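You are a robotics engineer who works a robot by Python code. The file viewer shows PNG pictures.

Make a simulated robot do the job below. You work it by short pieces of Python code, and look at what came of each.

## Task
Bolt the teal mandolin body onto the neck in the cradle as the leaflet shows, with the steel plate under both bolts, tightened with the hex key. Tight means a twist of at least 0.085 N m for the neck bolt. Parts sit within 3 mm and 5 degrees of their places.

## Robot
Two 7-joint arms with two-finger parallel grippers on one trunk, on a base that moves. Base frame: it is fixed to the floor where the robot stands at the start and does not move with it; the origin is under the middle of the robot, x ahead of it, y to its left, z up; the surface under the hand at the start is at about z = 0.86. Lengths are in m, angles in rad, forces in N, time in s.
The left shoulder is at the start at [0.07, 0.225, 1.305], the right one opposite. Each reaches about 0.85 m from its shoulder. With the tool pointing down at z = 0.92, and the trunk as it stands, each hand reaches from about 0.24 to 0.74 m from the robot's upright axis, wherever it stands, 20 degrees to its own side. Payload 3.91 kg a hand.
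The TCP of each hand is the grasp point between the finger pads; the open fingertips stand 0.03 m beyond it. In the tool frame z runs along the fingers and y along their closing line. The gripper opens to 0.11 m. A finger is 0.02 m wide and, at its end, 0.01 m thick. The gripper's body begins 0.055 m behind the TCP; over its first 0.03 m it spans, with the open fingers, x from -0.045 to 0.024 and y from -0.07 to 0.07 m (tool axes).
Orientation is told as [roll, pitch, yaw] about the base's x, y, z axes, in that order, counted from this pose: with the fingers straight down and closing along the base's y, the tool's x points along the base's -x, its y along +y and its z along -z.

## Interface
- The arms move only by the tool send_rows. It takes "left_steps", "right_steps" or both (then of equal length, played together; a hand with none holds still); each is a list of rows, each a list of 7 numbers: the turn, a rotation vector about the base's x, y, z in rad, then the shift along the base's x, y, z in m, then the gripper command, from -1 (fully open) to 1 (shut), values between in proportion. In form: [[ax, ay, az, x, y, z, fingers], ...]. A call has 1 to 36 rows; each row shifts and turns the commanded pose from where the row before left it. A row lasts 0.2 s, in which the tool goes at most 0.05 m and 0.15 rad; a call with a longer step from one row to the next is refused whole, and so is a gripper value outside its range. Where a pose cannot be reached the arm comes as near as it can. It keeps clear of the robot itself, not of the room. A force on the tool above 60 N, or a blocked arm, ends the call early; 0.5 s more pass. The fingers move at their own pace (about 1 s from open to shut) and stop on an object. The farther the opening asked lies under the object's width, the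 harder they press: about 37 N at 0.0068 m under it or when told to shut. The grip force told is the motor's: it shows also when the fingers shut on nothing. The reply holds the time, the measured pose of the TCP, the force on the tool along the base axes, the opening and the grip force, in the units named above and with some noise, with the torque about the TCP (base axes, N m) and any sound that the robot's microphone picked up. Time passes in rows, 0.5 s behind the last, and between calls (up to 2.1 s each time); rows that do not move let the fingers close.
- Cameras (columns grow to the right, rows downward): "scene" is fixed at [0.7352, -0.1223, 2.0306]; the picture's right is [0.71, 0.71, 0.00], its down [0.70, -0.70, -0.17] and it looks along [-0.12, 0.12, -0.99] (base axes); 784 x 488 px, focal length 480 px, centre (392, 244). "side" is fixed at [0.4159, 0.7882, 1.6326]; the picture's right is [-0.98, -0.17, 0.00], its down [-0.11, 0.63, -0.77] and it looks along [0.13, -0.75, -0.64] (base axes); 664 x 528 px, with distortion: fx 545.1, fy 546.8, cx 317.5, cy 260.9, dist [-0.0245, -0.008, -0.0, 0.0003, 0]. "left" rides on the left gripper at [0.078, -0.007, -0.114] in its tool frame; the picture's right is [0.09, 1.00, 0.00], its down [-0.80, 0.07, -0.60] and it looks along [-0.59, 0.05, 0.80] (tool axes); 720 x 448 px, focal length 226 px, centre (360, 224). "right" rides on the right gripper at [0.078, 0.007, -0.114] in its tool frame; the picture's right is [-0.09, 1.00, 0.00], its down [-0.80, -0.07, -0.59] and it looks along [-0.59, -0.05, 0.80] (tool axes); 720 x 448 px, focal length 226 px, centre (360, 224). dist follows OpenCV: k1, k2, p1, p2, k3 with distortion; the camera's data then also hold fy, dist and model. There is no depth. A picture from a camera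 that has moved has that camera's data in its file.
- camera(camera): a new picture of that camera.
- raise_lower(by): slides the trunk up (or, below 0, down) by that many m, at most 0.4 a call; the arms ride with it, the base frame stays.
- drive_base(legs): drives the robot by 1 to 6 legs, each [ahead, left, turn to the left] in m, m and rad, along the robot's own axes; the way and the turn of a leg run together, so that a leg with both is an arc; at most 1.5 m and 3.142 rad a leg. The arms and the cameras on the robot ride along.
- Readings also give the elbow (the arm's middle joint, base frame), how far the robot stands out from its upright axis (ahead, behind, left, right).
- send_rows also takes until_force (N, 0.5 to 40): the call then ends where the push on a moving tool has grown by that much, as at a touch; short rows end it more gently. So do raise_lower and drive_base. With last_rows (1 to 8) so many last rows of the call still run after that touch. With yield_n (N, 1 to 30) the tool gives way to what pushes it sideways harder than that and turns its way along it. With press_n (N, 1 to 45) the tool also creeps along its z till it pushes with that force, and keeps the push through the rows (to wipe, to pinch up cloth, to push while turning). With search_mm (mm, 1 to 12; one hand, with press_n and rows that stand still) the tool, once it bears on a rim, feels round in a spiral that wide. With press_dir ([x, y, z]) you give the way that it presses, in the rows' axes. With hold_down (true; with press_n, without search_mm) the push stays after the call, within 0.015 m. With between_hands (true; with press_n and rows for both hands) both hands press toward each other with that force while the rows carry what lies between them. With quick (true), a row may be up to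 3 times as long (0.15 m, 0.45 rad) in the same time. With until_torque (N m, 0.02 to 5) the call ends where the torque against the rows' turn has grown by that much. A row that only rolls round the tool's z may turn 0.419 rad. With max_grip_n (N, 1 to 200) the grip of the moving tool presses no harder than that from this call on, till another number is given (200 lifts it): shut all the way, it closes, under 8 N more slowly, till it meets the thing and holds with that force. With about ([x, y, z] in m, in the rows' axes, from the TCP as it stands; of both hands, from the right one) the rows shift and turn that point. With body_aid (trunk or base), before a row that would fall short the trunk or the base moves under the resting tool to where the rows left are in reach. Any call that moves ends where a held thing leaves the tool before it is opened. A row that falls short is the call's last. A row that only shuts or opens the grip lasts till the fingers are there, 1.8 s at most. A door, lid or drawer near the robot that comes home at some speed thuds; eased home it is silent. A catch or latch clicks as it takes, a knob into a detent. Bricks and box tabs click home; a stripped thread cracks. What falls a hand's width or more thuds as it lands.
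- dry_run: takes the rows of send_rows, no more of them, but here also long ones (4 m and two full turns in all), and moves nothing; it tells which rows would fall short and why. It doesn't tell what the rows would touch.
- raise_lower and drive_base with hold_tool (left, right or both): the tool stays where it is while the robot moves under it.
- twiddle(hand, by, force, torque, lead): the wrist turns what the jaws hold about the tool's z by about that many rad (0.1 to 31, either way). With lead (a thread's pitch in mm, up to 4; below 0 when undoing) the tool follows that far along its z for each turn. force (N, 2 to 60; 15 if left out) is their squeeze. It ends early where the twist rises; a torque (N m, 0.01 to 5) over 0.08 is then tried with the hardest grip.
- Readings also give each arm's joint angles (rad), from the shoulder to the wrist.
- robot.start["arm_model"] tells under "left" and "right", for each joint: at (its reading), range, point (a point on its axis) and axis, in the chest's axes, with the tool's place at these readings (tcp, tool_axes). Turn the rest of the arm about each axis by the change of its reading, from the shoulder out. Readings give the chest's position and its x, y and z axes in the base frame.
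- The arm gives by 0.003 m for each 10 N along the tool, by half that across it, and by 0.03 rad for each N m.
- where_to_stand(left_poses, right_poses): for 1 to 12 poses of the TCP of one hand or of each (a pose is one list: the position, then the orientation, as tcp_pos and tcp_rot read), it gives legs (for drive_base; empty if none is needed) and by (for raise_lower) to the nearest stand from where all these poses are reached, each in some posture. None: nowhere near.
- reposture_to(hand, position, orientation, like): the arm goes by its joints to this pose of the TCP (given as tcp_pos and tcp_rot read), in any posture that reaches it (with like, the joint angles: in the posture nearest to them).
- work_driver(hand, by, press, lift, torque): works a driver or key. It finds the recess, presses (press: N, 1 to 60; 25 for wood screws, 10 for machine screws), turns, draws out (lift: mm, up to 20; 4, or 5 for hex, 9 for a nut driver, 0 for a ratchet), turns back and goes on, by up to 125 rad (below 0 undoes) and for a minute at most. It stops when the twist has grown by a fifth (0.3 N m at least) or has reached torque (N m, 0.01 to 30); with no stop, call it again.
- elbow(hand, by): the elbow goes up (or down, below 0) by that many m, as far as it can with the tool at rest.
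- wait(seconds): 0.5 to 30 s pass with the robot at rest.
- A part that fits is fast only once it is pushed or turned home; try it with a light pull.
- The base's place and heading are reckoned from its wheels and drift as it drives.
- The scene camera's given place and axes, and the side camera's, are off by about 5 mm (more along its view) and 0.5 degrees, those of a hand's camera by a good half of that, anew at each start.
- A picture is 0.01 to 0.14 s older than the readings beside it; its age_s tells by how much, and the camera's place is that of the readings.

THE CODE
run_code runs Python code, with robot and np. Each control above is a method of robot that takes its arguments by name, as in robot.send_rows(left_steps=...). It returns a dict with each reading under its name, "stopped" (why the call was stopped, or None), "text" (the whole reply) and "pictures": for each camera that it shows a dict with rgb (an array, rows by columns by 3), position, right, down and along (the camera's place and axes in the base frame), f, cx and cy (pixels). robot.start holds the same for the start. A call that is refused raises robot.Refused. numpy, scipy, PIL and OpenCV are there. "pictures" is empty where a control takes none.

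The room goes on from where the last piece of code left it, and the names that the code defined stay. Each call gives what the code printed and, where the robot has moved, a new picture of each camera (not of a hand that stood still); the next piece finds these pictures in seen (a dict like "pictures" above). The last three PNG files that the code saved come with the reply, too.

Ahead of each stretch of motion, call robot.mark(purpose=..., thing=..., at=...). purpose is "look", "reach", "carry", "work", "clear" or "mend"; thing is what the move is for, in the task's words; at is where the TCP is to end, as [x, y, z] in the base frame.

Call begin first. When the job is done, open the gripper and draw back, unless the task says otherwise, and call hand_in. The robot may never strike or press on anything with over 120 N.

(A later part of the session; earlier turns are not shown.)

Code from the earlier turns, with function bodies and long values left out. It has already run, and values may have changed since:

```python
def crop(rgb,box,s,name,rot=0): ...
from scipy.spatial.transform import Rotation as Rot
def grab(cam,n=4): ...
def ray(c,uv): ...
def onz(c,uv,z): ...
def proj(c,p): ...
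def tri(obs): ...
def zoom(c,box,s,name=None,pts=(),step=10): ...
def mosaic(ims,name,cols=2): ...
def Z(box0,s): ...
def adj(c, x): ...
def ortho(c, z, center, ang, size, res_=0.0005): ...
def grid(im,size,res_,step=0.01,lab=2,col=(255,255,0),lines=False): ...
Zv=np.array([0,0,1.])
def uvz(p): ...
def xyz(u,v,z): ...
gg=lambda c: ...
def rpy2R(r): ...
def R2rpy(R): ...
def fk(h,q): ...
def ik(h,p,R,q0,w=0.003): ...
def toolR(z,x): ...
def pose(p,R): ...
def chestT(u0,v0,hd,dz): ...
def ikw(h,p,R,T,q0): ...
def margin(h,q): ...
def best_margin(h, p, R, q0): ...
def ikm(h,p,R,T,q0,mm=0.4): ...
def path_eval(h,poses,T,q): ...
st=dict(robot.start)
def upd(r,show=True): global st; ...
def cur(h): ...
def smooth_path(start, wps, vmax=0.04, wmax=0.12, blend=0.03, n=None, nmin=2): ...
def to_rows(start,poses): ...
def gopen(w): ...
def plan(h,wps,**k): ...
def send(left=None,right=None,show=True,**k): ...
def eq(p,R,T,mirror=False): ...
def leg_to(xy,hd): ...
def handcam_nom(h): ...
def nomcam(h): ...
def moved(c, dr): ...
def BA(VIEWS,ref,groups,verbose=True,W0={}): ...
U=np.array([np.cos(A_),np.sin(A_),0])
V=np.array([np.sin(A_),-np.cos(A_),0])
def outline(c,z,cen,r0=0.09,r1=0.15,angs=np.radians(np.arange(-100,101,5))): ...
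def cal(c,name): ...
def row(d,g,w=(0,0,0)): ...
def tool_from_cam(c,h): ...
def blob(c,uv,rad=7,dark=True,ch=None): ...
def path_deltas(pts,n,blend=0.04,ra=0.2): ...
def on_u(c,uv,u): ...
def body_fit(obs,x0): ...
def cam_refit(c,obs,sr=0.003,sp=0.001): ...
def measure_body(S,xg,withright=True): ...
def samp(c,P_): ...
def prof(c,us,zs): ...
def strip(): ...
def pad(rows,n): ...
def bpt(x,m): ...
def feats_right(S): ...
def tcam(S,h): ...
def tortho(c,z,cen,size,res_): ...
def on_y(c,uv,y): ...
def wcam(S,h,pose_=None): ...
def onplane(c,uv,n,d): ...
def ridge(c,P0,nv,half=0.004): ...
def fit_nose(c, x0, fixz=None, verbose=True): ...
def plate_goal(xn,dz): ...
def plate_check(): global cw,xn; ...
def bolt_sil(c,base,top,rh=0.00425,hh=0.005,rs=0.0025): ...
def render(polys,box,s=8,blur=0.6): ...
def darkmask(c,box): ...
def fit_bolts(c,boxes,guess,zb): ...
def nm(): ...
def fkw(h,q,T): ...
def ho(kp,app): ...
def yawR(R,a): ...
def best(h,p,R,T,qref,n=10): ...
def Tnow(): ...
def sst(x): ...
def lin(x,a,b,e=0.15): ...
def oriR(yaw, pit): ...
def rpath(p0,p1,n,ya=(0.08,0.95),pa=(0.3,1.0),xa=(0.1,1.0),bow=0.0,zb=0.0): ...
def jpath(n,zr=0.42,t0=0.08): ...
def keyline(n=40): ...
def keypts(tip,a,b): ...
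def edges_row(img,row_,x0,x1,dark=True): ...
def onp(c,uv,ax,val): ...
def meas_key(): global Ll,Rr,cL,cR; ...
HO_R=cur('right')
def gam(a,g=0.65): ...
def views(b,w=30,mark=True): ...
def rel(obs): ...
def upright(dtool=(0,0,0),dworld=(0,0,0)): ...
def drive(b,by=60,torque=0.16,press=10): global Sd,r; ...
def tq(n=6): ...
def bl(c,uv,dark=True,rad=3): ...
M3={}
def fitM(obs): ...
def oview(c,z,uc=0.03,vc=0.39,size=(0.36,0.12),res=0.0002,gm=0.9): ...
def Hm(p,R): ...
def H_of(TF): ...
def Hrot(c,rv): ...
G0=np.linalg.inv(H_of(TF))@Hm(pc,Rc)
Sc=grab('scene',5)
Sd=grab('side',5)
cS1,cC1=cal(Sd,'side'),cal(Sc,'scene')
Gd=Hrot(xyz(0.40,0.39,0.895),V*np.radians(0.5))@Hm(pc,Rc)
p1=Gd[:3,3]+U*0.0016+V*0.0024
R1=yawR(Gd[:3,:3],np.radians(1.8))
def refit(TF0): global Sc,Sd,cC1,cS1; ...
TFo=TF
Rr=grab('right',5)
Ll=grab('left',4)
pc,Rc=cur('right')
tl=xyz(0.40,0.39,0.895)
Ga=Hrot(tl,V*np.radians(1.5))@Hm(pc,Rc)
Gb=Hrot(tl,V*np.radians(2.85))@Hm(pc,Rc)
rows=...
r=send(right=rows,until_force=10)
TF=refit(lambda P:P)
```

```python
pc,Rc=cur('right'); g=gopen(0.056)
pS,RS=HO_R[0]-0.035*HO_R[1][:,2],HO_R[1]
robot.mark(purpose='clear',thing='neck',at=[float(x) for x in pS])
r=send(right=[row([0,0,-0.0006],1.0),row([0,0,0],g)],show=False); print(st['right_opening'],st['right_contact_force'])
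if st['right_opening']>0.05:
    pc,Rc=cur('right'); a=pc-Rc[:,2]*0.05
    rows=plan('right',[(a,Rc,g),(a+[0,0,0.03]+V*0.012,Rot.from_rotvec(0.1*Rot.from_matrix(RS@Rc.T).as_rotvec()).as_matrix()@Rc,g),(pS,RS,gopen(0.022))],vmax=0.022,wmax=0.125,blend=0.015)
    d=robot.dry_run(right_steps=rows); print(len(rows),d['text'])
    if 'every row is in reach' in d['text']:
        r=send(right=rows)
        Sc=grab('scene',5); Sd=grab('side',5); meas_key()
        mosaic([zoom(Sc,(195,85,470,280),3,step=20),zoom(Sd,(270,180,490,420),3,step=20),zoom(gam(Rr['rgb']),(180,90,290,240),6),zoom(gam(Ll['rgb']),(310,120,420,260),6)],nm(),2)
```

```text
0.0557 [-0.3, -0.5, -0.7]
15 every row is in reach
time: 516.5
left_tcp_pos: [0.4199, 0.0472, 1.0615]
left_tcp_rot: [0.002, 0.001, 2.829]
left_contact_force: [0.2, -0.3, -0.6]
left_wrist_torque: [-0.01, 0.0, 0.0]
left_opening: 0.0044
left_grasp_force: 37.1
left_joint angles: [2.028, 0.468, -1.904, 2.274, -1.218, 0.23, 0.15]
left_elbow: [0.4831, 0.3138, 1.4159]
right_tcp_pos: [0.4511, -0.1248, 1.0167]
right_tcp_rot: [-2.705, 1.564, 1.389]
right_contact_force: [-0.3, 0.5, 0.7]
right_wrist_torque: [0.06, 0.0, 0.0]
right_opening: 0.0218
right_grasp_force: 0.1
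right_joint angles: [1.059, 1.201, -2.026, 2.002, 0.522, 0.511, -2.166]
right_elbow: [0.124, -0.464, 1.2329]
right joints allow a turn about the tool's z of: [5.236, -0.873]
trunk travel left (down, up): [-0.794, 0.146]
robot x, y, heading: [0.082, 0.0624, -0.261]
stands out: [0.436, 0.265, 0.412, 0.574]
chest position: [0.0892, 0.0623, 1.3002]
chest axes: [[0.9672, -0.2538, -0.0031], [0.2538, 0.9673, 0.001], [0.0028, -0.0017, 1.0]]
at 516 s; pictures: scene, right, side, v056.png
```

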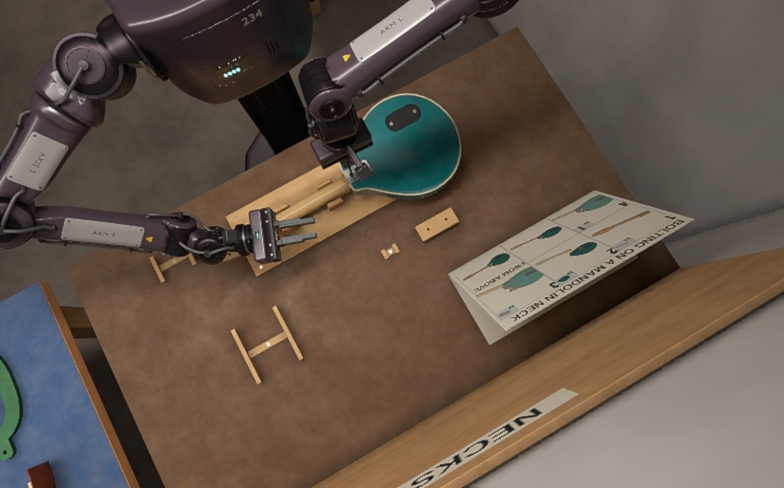

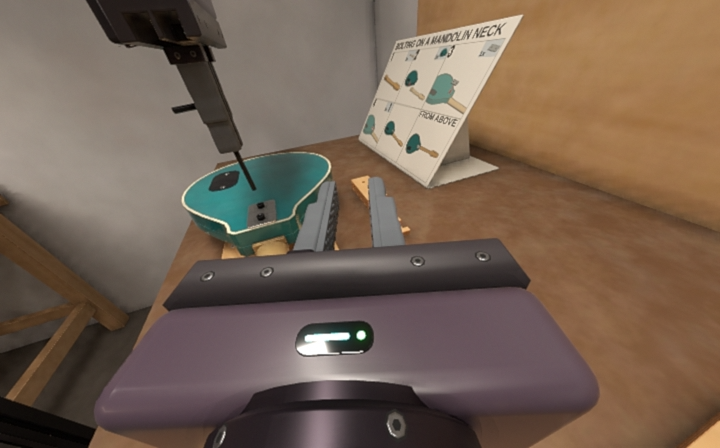

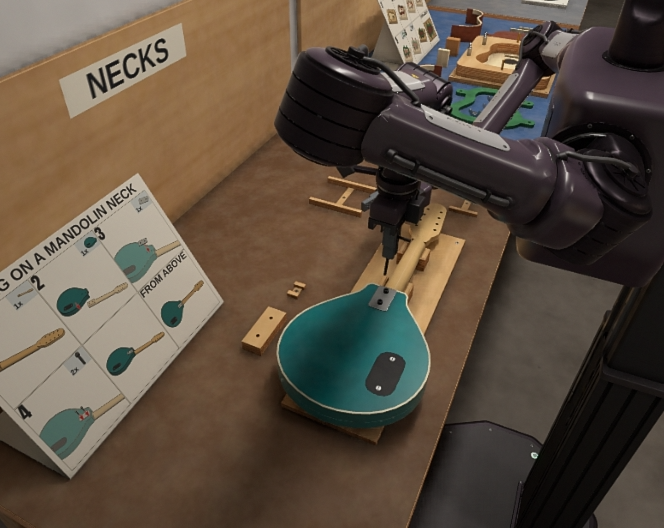

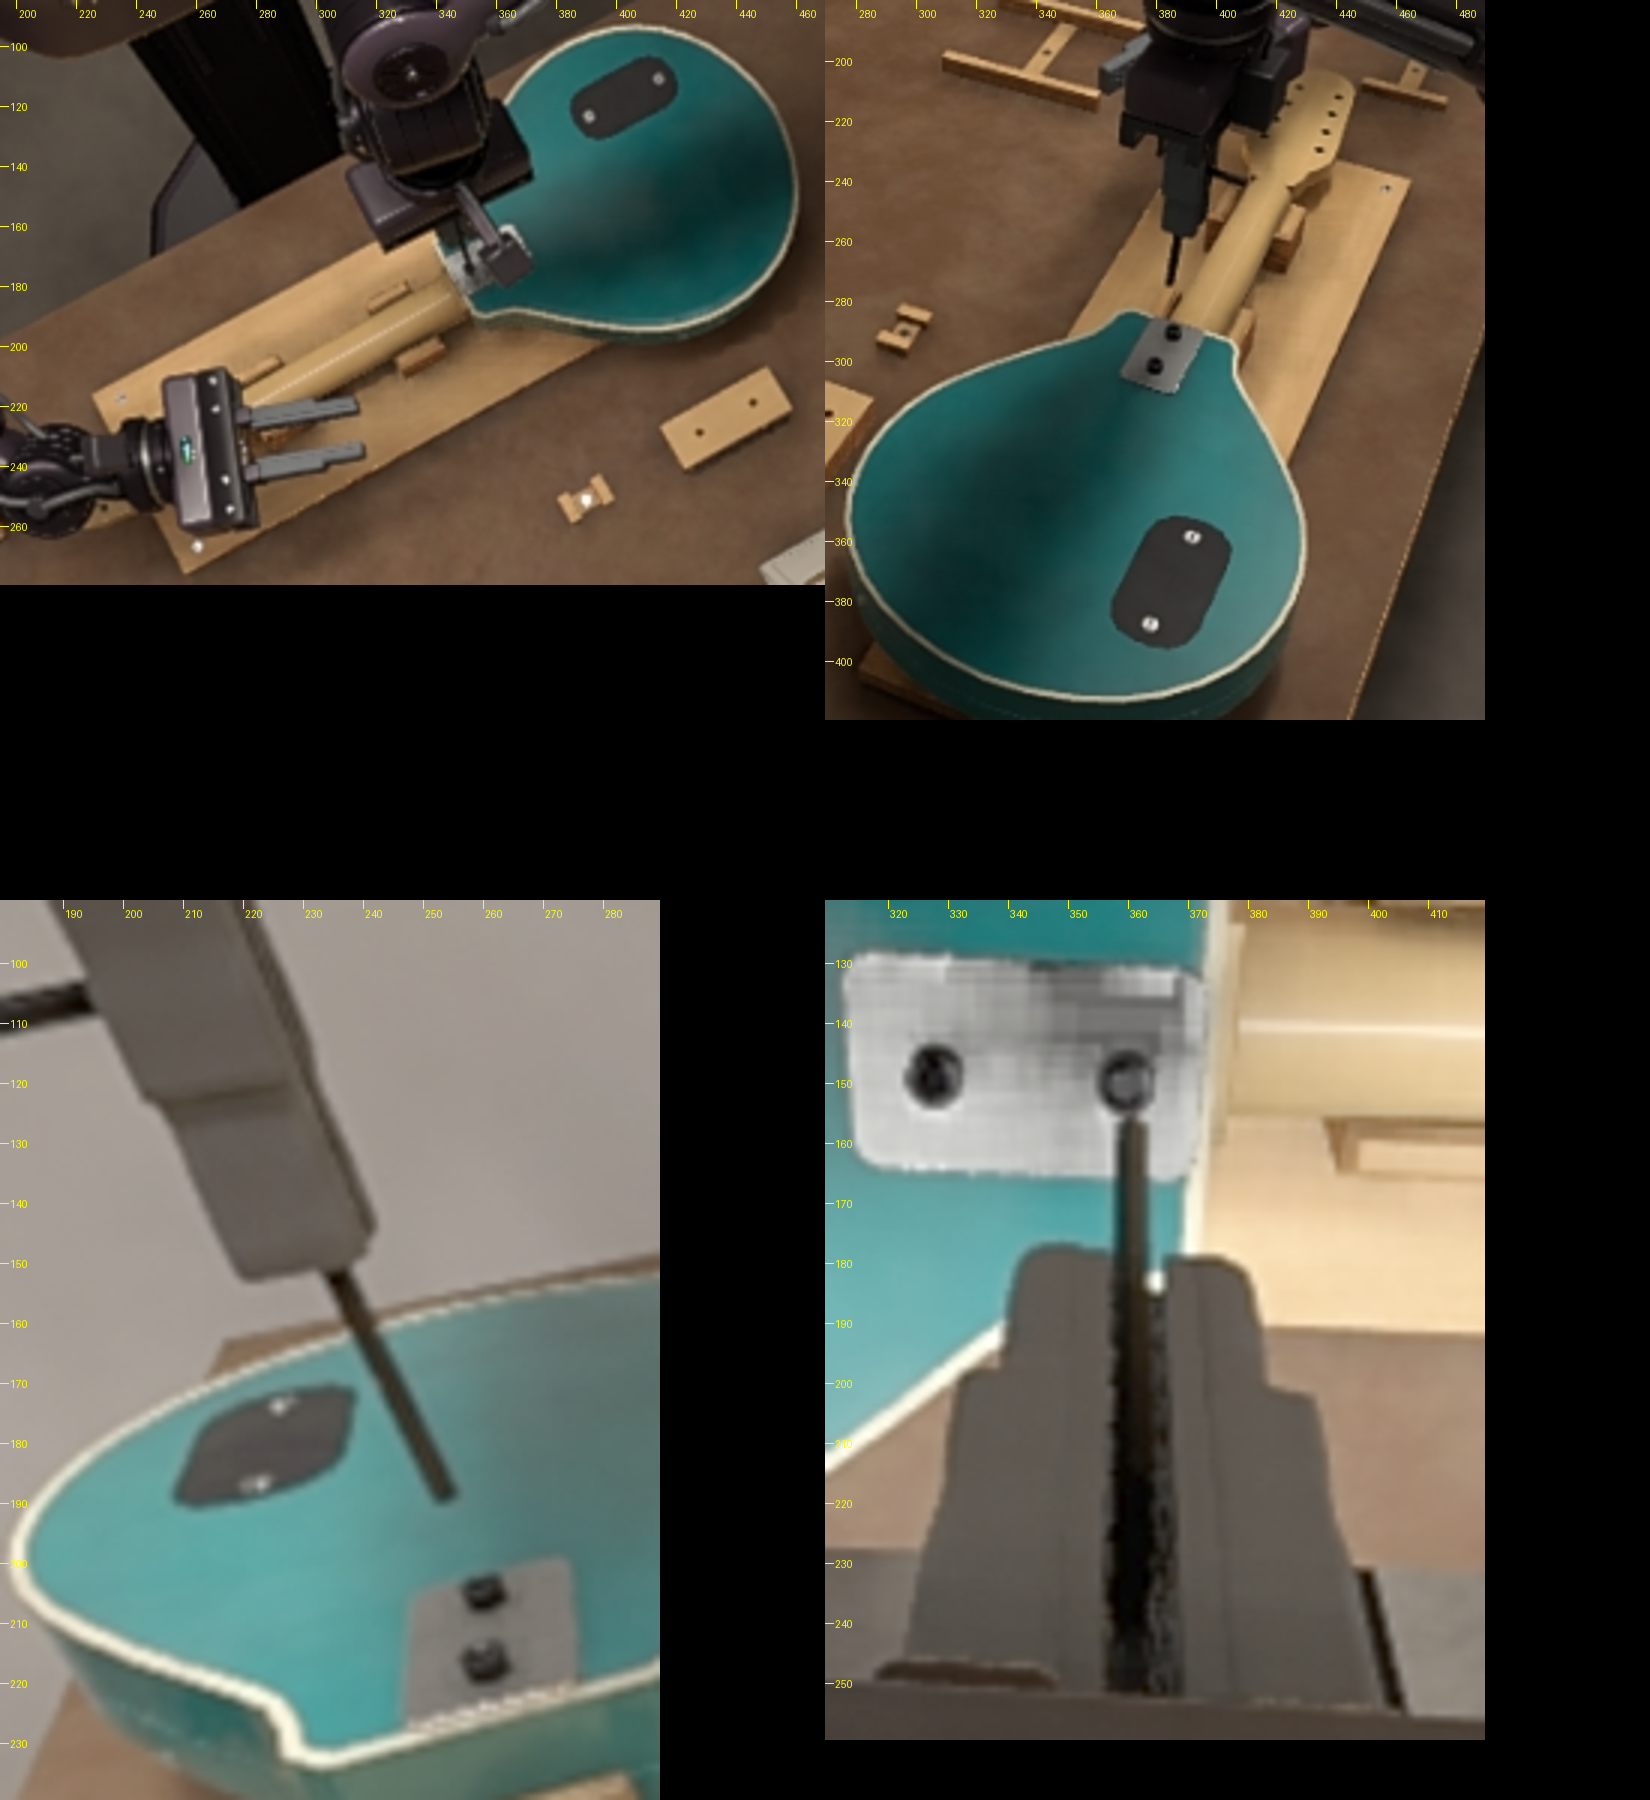

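```python
pL,RL=cur('left'); cw=wcam(Rr,'right')
def toL(uv,y=0.0):
    o,d=ray(cw,uv); n_=RL[:,1]; P=o+d*((pL-o)@n_+y)/(d@n_); return (P-pL)@RL
pts=[]
for rw in list(range(153,159,2))+list(range(166,187,2)):
    x=235.5+(rw-151)*(253.5-235.5)/(189-151); a,b=edges_row(Rr['rgb'],rw,int(x)-5,int(x)+7); pts.append(toL(((a+b)/2,rw)))
pts=np.array(pts); k=np.polyfit(pts[:,2],pts[:,0],1); print('slope',k, np.round(pts[[0,-1]],4))
print('tip',np.round(toL((253.7,189.2)),4))
fe=[]
for rw in (130,135,140,145):
    a=edges_row(Rr['rgb'],rw,202,224)[0]; fe.append(toL((a,rw),0.0122)); 
print('finger left edge',np.round(fe,4).tolist())
print('finger end',np.round(toL((229,152.0),0.0122),4))
print('short arm',[np.round(toL(uv),4).tolist() for uv in [(182,109.2),(192,106.2)]])
print('tip corner, left cam',[np.round(onp(tcam(Ll,'left'),(360.5,155.4),2,z),4).tolist() for z in (0.079,0.081,0.083)])
# same measure before the mishap, for reference
TF=fitM([(cal(Sd,'side'),k_,proj(cal(Sd,'side'),M3[k_])-.5) for k_ in ('n1','n2','n3','n4','h4','s1','s2')]+[(cal(Sc,'scene'),k_,proj(cal(Sc,'scene'),M3[k_])-.5) for k_ in ('s1','s2','h4')])
zoom(gam(Rr['rgb']),(160,85,280,225),10,nm(),step=5)
```

```text
slope [ 0.0554 -0.0011] [[ 0.0009 -0.      0.0351]
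 [ 0.003  -0.      0.0741]]
tip [ 0.0029 -0.      0.0782]
finger left edge [[-0.0109, 0.0122, 0.0076], [-0.0111, 0.0122, 0.012], [-0.0113, 0.0122, 0.0166], [-0.0114, 0.0122, 0.0213]]
finger end [-0.0025  0.0122  0.0298]
short arm [[-0.0277, 0.0, -0.0109], [-0.0188, -0.0, -0.0121]]
tip corner, left cam [[0.0076, -0.0008, 0.079], [0.0069, -0.0008, 0.081], [0.0062, -0.0007, 0.083]]
du,dv,dz mm [ 1.   0.4 -0.2] rot about U,V,Z deg [ 0.33 -0.06 -0.05] rms 0.16
at 516 s; pictures: v057.png
```

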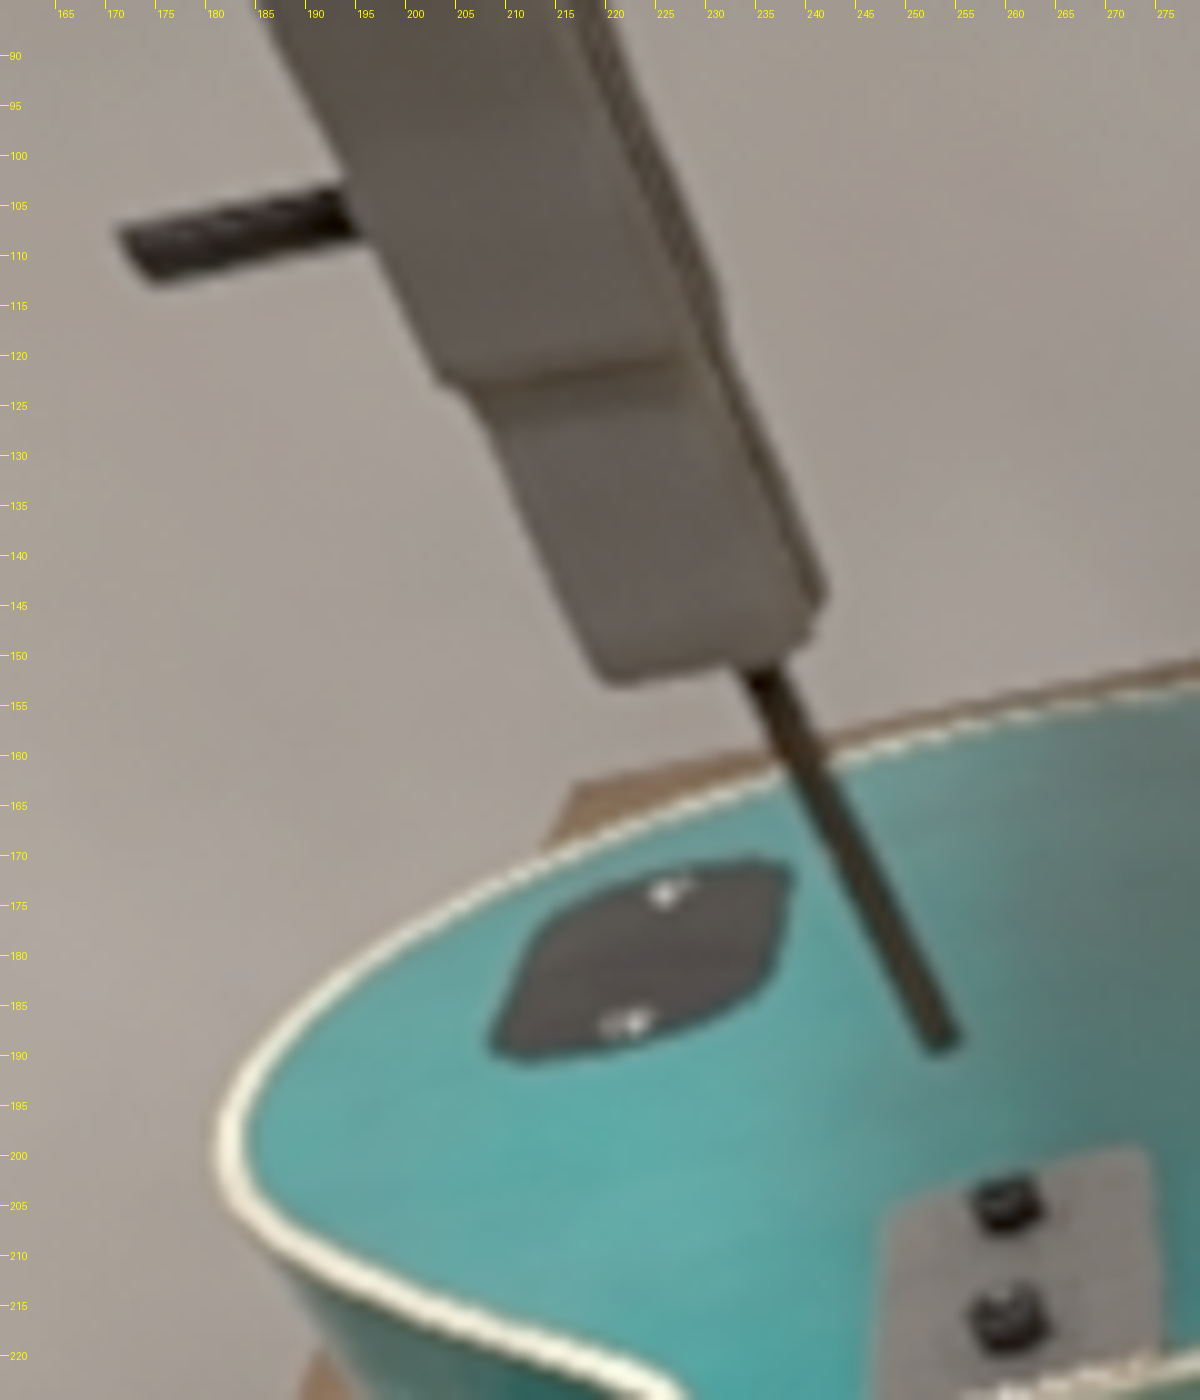

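```python
TIP=np.array([0.0048,-0.0005,0.080]); KA=np.array([0.052,0,1.]); KA/=np.linalg.norm(KA)
RK=Rot.from_rotvec([0,np.arcsin(KA[0]),0]).as_matrix()   # tool -> key frame
print(RK@[0,0,1],KA)
Rw4=rpy2R([0,0,2.83])@RK.T; print(Rw4@KA)
b1=xyz(0.1587,0.3903,0.947)
tg=b1+[0,0,0.006]-Rw4@TIP
robot.mark(purpose='carry',thing='hex key',at=[float(x) for x in tg])
rows=plan('left',[(tg,Rw4,1.0)],n=5)
r=send(left=rows,show=False); print(r['stopped'],st['left_contact_force'])
meas_key(); Sd=grab('side',4)
pL,RL=cur('left'); print(np.round(uvz(pL+RL@TIP),4),np.round(RL@KA,4))
views(b1,20,False)
```

```text
[0.0519 0.     0.9987] [0.0519 0.     0.9987]
[-0.  0. -1.]
None [-0.6, -0.1, -0.7]
[0.1597 0.3888 0.9537] [ 0.0015  0.0016 -1.    ]
[[361.9, 153.5], [360.6, 158.2]]
[[260.4, 216.0], [257.3, 211.4]]
[[386.1, 289.6], [387.0, 287.6]]
at 518 s; pictures: scene, left, side, v058.png
```

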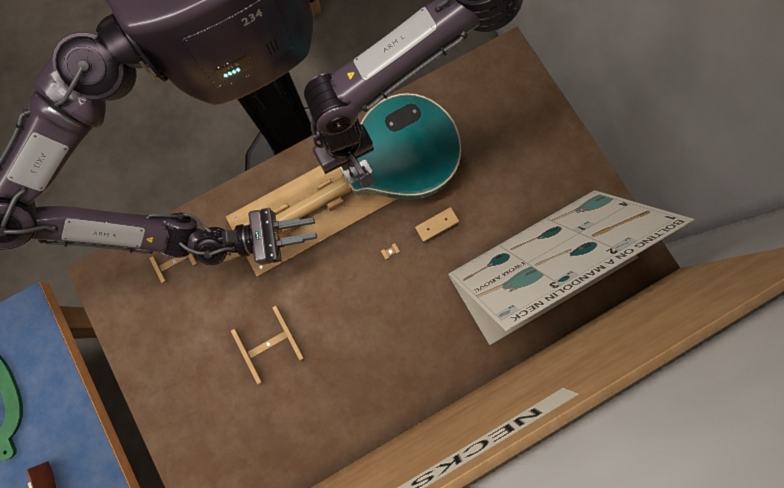

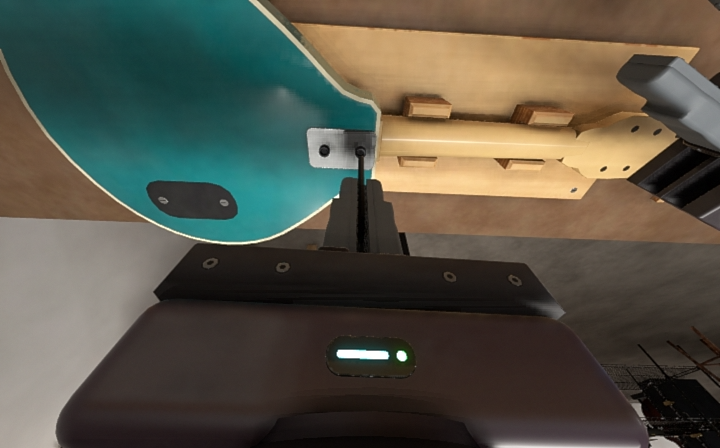

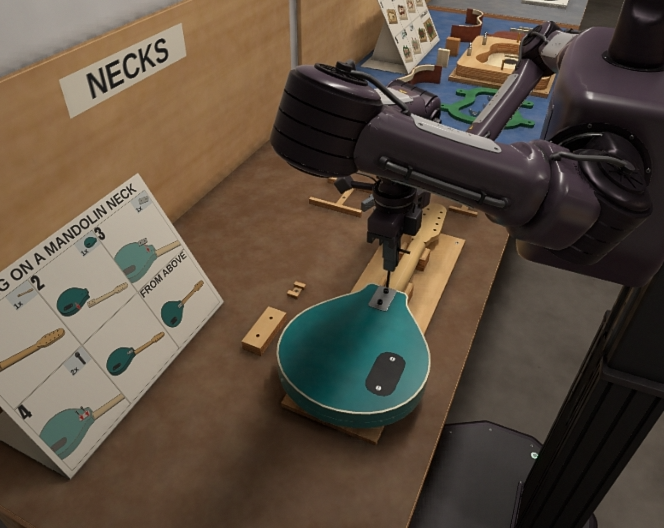

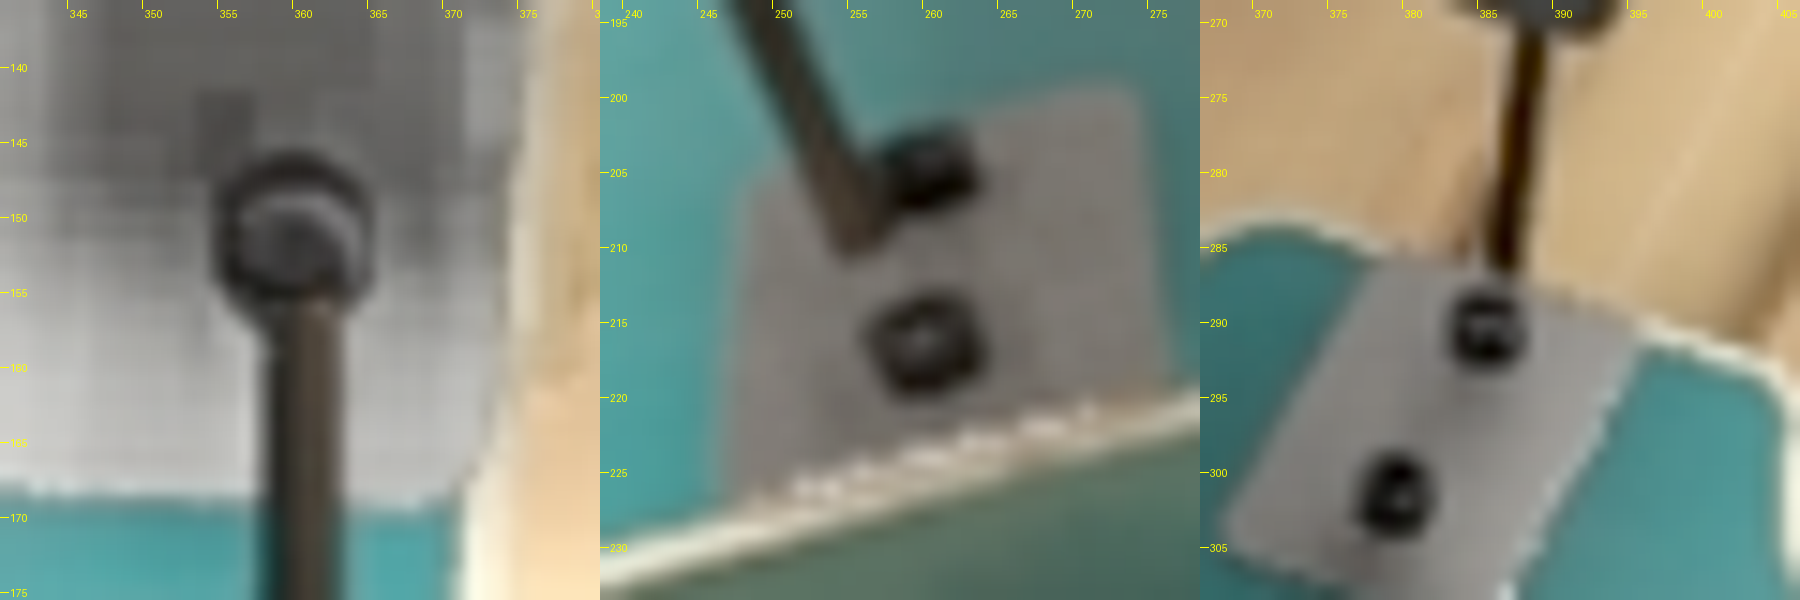

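```python
d,res=rel([(wcam(Ll,'left'),(360.5,157.7),(360.1,152.7),1),(wcam(Rr,'right'),(255.9,209.6),(259.9,215.6),1),(cal(Sd,'side'),(386.8,286.0),(385.6,289.8),0.6)])
print(np.round([d@U,d@V,d[2]],4),res)
robot.mark(purpose='work',thing='neck bolt',at=[float(x) for x in cur('left')[0]+d-[0,0,0.003]])
lat=np.array([d[0],d[1],0])
rows=[row(lat*0.7+[0,0,-0.002],1.0),row(lat*0.3+[0,0,-0.002],1.0)]
r=send(left=rows,show=False)
meas_key(); Sd=grab('side',4)
pL,RL=cur('left'); print(np.round(uvz(pL+RL@TIP),4),np.round(RL@KA,4),st['left_contact_force'])
views(b1,20,False)
```

```text
[ 0.0004  0.0009 -0.0096] [ 0.02 -0.4  -0.5  -0.05  0.13  0.  ]
[0.1589 0.3904 0.9497] [ 0.0009 -0.0003 -1.    ] [0.6, 0.6, 0.3]
[[360.9, 157.1], [360.6, 158.2]]
[[260.5, 215.9], [259.9, 214.0]]
[[386.1, 289.6], [386.1, 288.6]]
at 519 s; pictures: scene, left, side, v059.png
```

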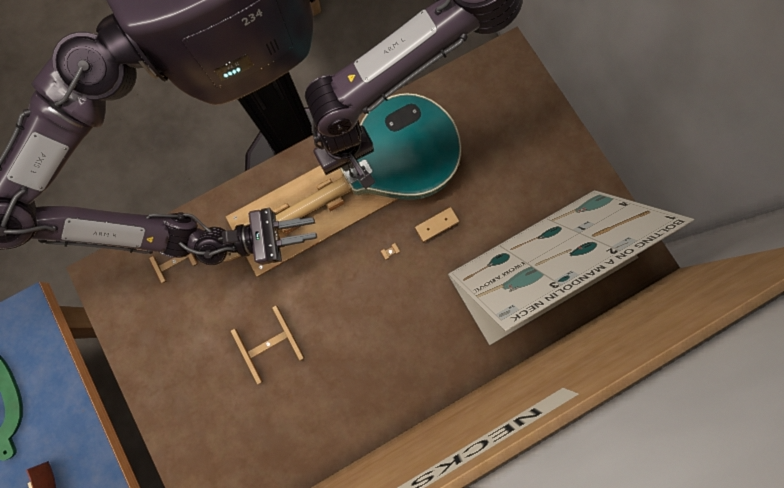

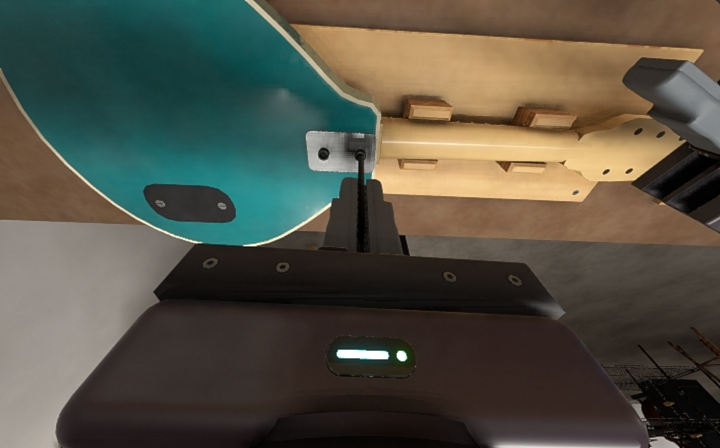

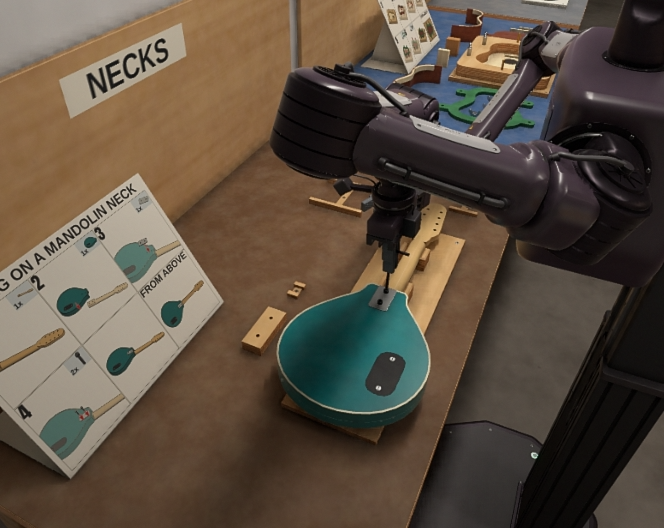

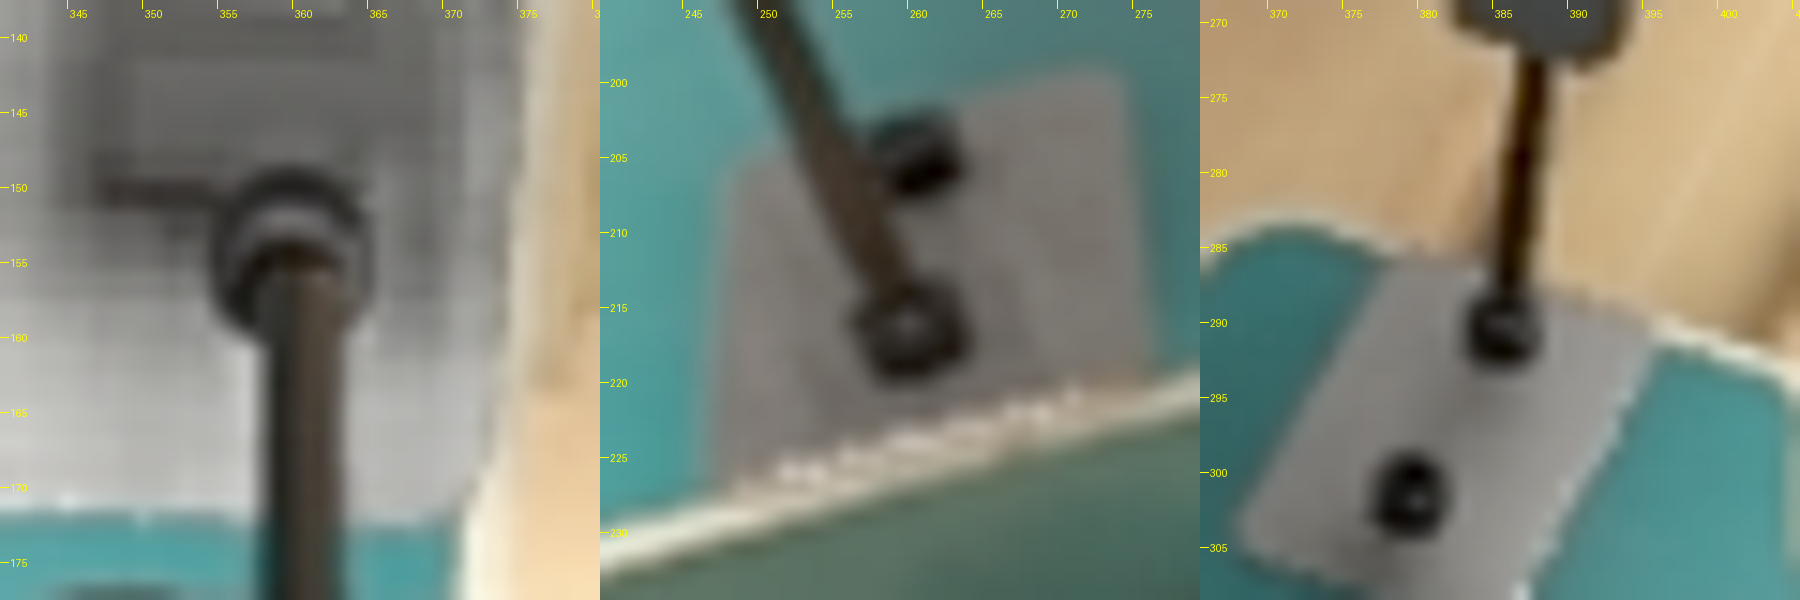

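```python
r=send(left=[row([0,0,0],1.0)]*6,press_n=8,search_mm=2,press_dir=[0,0,-1])
meas_key(); Sd=grab('side',4)
pL,RL=cur('left'); print(np.round(uvz(pL+RL@TIP),4),np.round(RL@KA,4))
views(b1,20,False)
```

```text
time: 536.1
left_tcp_pos: [0.4168, 0.0473, 1.023]
left_tcp_rot: [0.002, -0.04, 2.807]
left_contact_force: [2.1, -2.3, 9.1]
left_mean force: [0.33, 0.08, 7.35]
left_wrist_torque: [-0.15, -0.21, 0.03]
left_opening: 0.0044
left_grasp_force: 37.1
left_joint angles: [1.899, 0.456, -1.936, 2.225, -1.218, 0.141, 0.087]
left_elbow: [0.4952, 0.3082, 1.3839]
right_tcp_pos: [0.4512, -0.1253, 1.0167]
right_tcp_rot: [-2.731, 1.564, 1.362]
right_contact_force: [0.1, -0.6, 0.2]
right_mean force: [0.0, 0.03, -0.09]
right_wrist_torque: [0.0, -0.01, 0.03]
right_opening: 0.0218
right_grasp_force: 0.0
right_joint angles: [1.061, 1.201, -2.026, 2.004, 0.522, 0.51, -2.168]
right_elbow: [0.124, -0.464, 1.2329]
left joints allow a turn about the tool's z of: [3.142, -2.967]
the left tool went since the first touch: [-0.0006, 0.0003, -0.0001]
trunk travel left (down, up): [-0.794, 0.146]
robot x, y, heading: [0.0821, 0.0624, -0.261]
stands out: [0.436, 0.265, 0.409, 0.574]
chest position: [0.0881, 0.0616, 1.3018]
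chest axes: [[0.9672, -0.254, -0.0032], [0.254, 0.9672, 0.0014], [0.0028, -0.0021, 1.0]]
[0.1584 0.3902 0.9429] [ 0.0106 -0.0058 -0.9999]
[[360.2, 160.0], [360.6, 158.2]]
[[260.7, 215.7], [261.7, 218.6]]
[[386.1, 289.6], [386.0, 291.2]]
at 536 s; pictures: scene, right, left, side, v060.png
```

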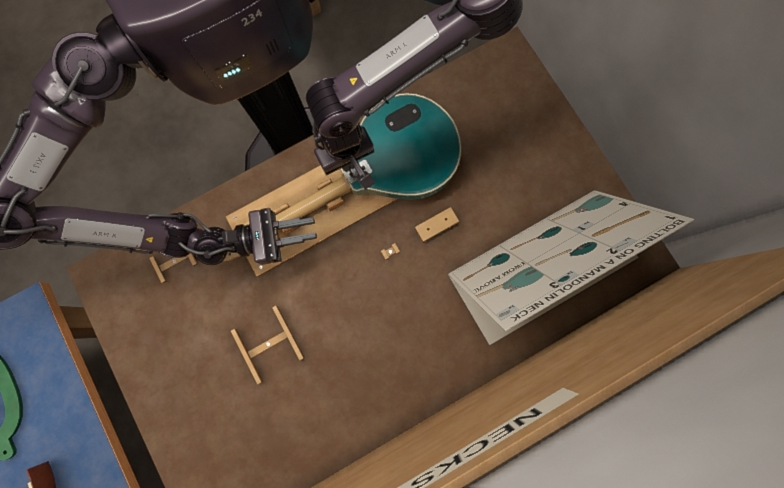

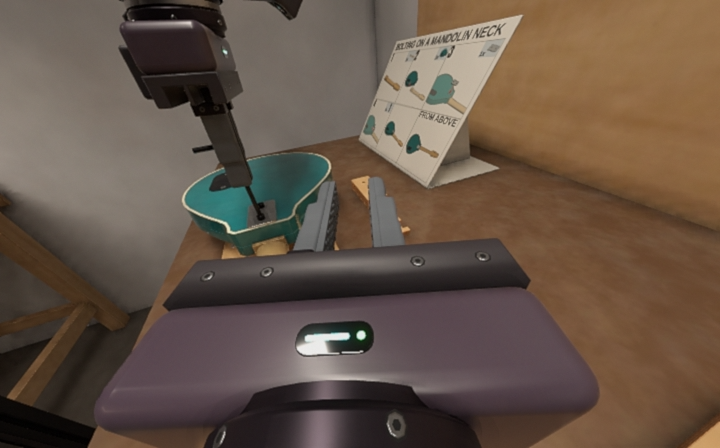

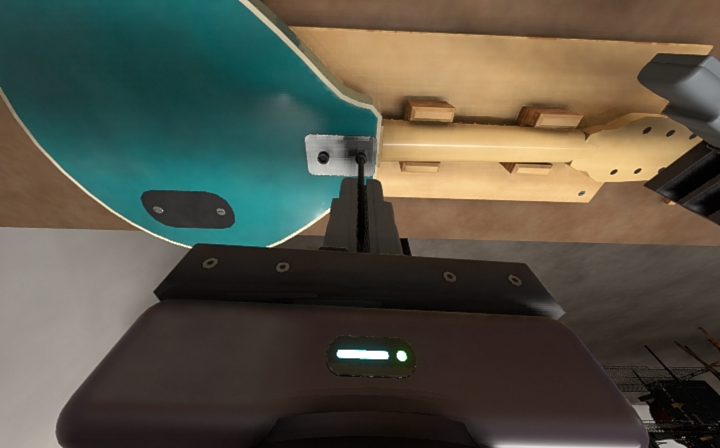

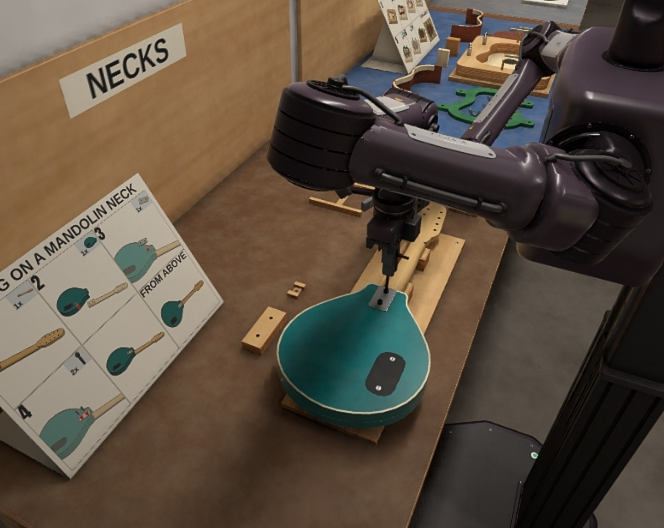

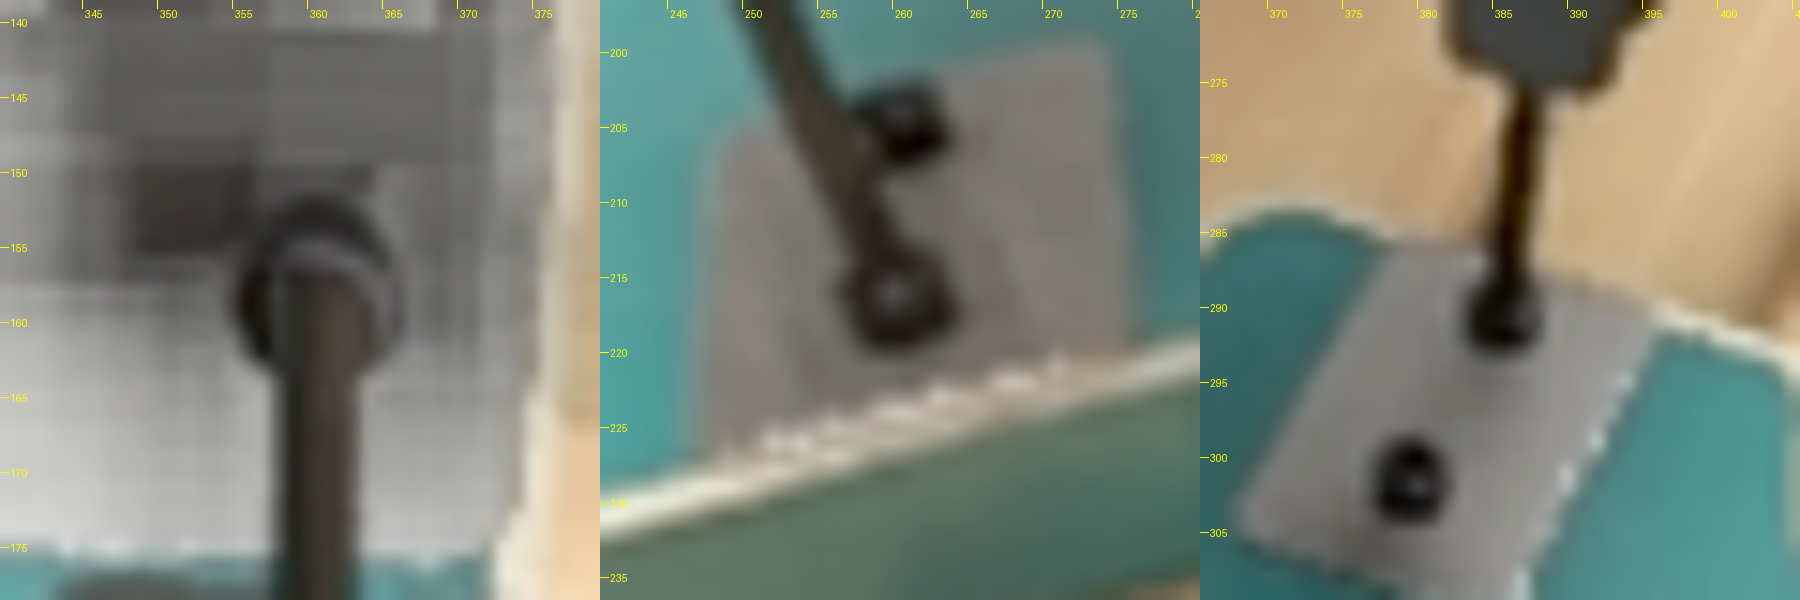

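```python
pL,RL=cur('left')
rows=[row([0,0,0],1.0,-Zv*0.012) for i in range(36)]
r=send(left=rows,until_torque=0.12,about=[float(x) for x in RL@TIP])
print('turned',Rot.from_matrix(cur('left')[1]@RL.T).as_rotvec()); pL,RL=cur('left'); print(np.round(uvz(pL+RL@TIP),4))
```

```text
time: 538.0
left_tcp_pos: [0.4169, 0.0478, 1.023]
left_tcp_rot: [0.003, -0.042, 2.757]
left_contact_force: [1.3, 0.1, -2.4]
left_wrist_torque: [0.06, -0.03, 0.04]
left_opening: 0.0044
left_grasp_force: 36.9
left_joint angles: [1.902, 0.454, -1.937, 2.225, -1.218, 0.145, 0.038]
left_elbow: [0.4952, 0.3082, 1.3839]
right_tcp_pos: [0.4518, -0.1246, 1.018]
right_tcp_rot: [-2.666, 1.564, 1.426]
right_contact_force: [0.0, -1.5, 0.7]
right_wrist_torque: [-0.02, 0.03, -0.01]
right_opening: 0.0218
right_grasp_force: 0.0
right_joint angles: [1.061, 1.201, -2.025, 2.004, 0.52, 0.51, -2.168]
right_elbow: [0.124, -0.464, 1.2329]
left joints allow a turn about the tool's z of: [3.142, -2.967]
trunk travel left (down, up): [-0.796, 0.144]
robot x, y, heading: [0.082, 0.0625, -0.261]
stands out: [0.437, 0.265, 0.408, 0.573]
chest position: [0.0882, 0.0617, 1.3007]
chest axes: [[0.9673, -0.2537, -0.0036], [0.2537, 0.9673, 0.0009], [0.0032, -0.0017, 1.0]]
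stopped in row 7 (left hand): the torque grew by the amount asked; the commanded pose is now the measured one
turned [-0.0002  0.0022 -0.05  ]
[0.1587 0.39   0.9429]
at 538 s; pictures: scene, right, side
```

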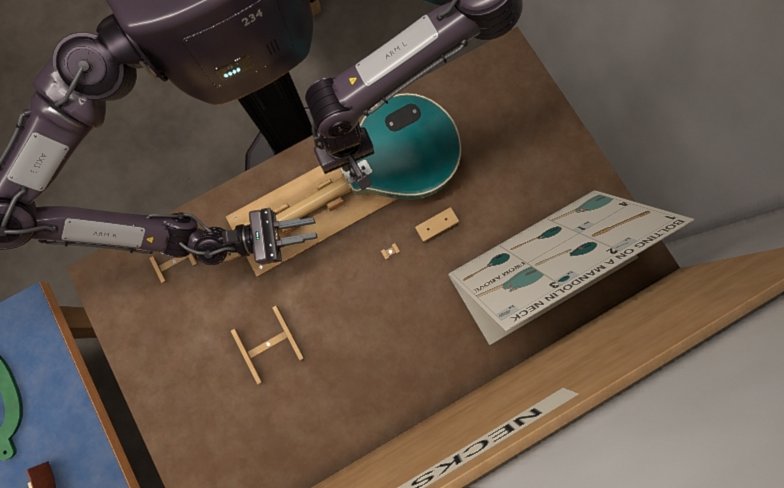

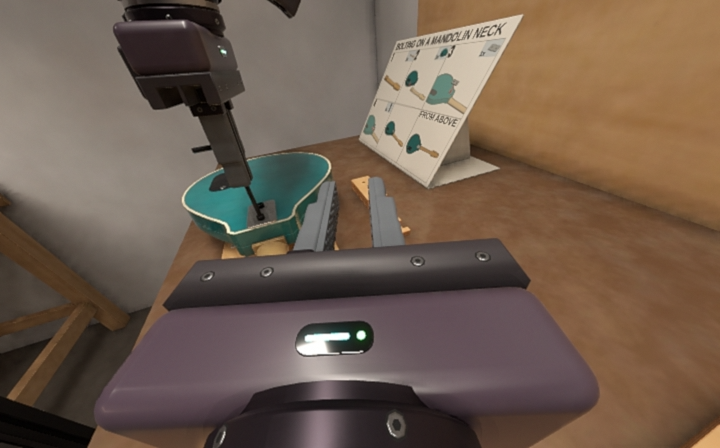

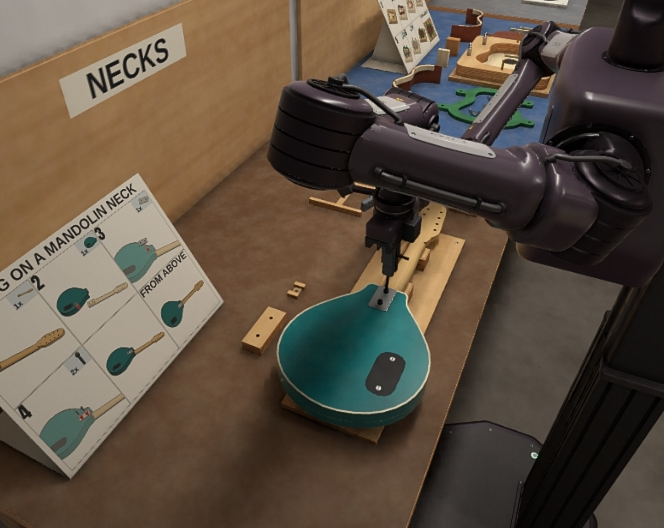

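```python
pL,RL=cur('left')
robot.mark(purpose='clear',thing='neck bolt',at=[float(x) for x in pL+[0,0,0.014]])
rows=[row([0,0,0],1.0,Zv*0.03),row([0,0,0.0003],1.0,Zv*0.03)]+[row([0,0,d],1.0) for d in (0.0012,0.0025,0.003,0.004,0.004)]
r=send(left=rows,until_force=5,about=[float(x) for x in RL@TIP])
meas_key(); Sd=grab('side',4)
pL,RL=cur('left'); print(np.round(uvz(pL+RL@TIP),4),st['left_tcp_rot'])
views(b1,30,False)
```

```text
time: 539.7
left_tcp_pos: [0.415, 0.0486, 1.0379]
left_tcp_rot: [-0.001, -0.037, 2.816]
left_contact_force: [-0.8, 0.3, 0.2]
left_wrist_torque: [-0.04, 0.0, -0.01]
left_opening: 0.0044
left_grasp_force: 36.9
left_joint angles: [1.923, 0.466, -1.901, 2.243, -1.243, 0.176, 0.11]
left_elbow: [0.4927, 0.3115, 1.39]
right_tcp_pos: [0.4516, -0.1249, 1.0179]
right_tcp_rot: [-2.696, 1.564, 1.396]
right_contact_force: [-0.4, 0.3, 0.3]
right_wrist_torque: [0.02, 0.01, -0.01]
right_opening: 0.0218
right_grasp_force: 0.2
right_joint angles: [1.061, 1.201, -2.025, 2.002, 0.522, 0.511, -2.166]
right_elbow: [0.124, -0.464, 1.2329]
left joints allow a turn about the tool's z of: [3.142, -2.967]
trunk travel left (down, up): [-0.796, 0.144]
robot x, y, heading: [0.082, 0.0624, -0.261]
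stands out: [0.436, 0.265, 0.411, 0.573]
chest position: [0.0878, 0.0616, 1.3009]
chest axes: [[0.9672, -0.2538, -0.0033], [0.2538, 0.9673, 0.001], [0.0029, -0.0018, 1.0]]
[0.1594 0.3883 0.9578] [-0.001, -0.037, 2.816]
[[361.5, 151.3], [360.6, 158.2]]
[[260.7, 216.8], [255.9, 209.8]]
[[386.1, 289.6], [387.5, 285.9]]
at 540 s; pictures: scene, left, side, v061.png
```

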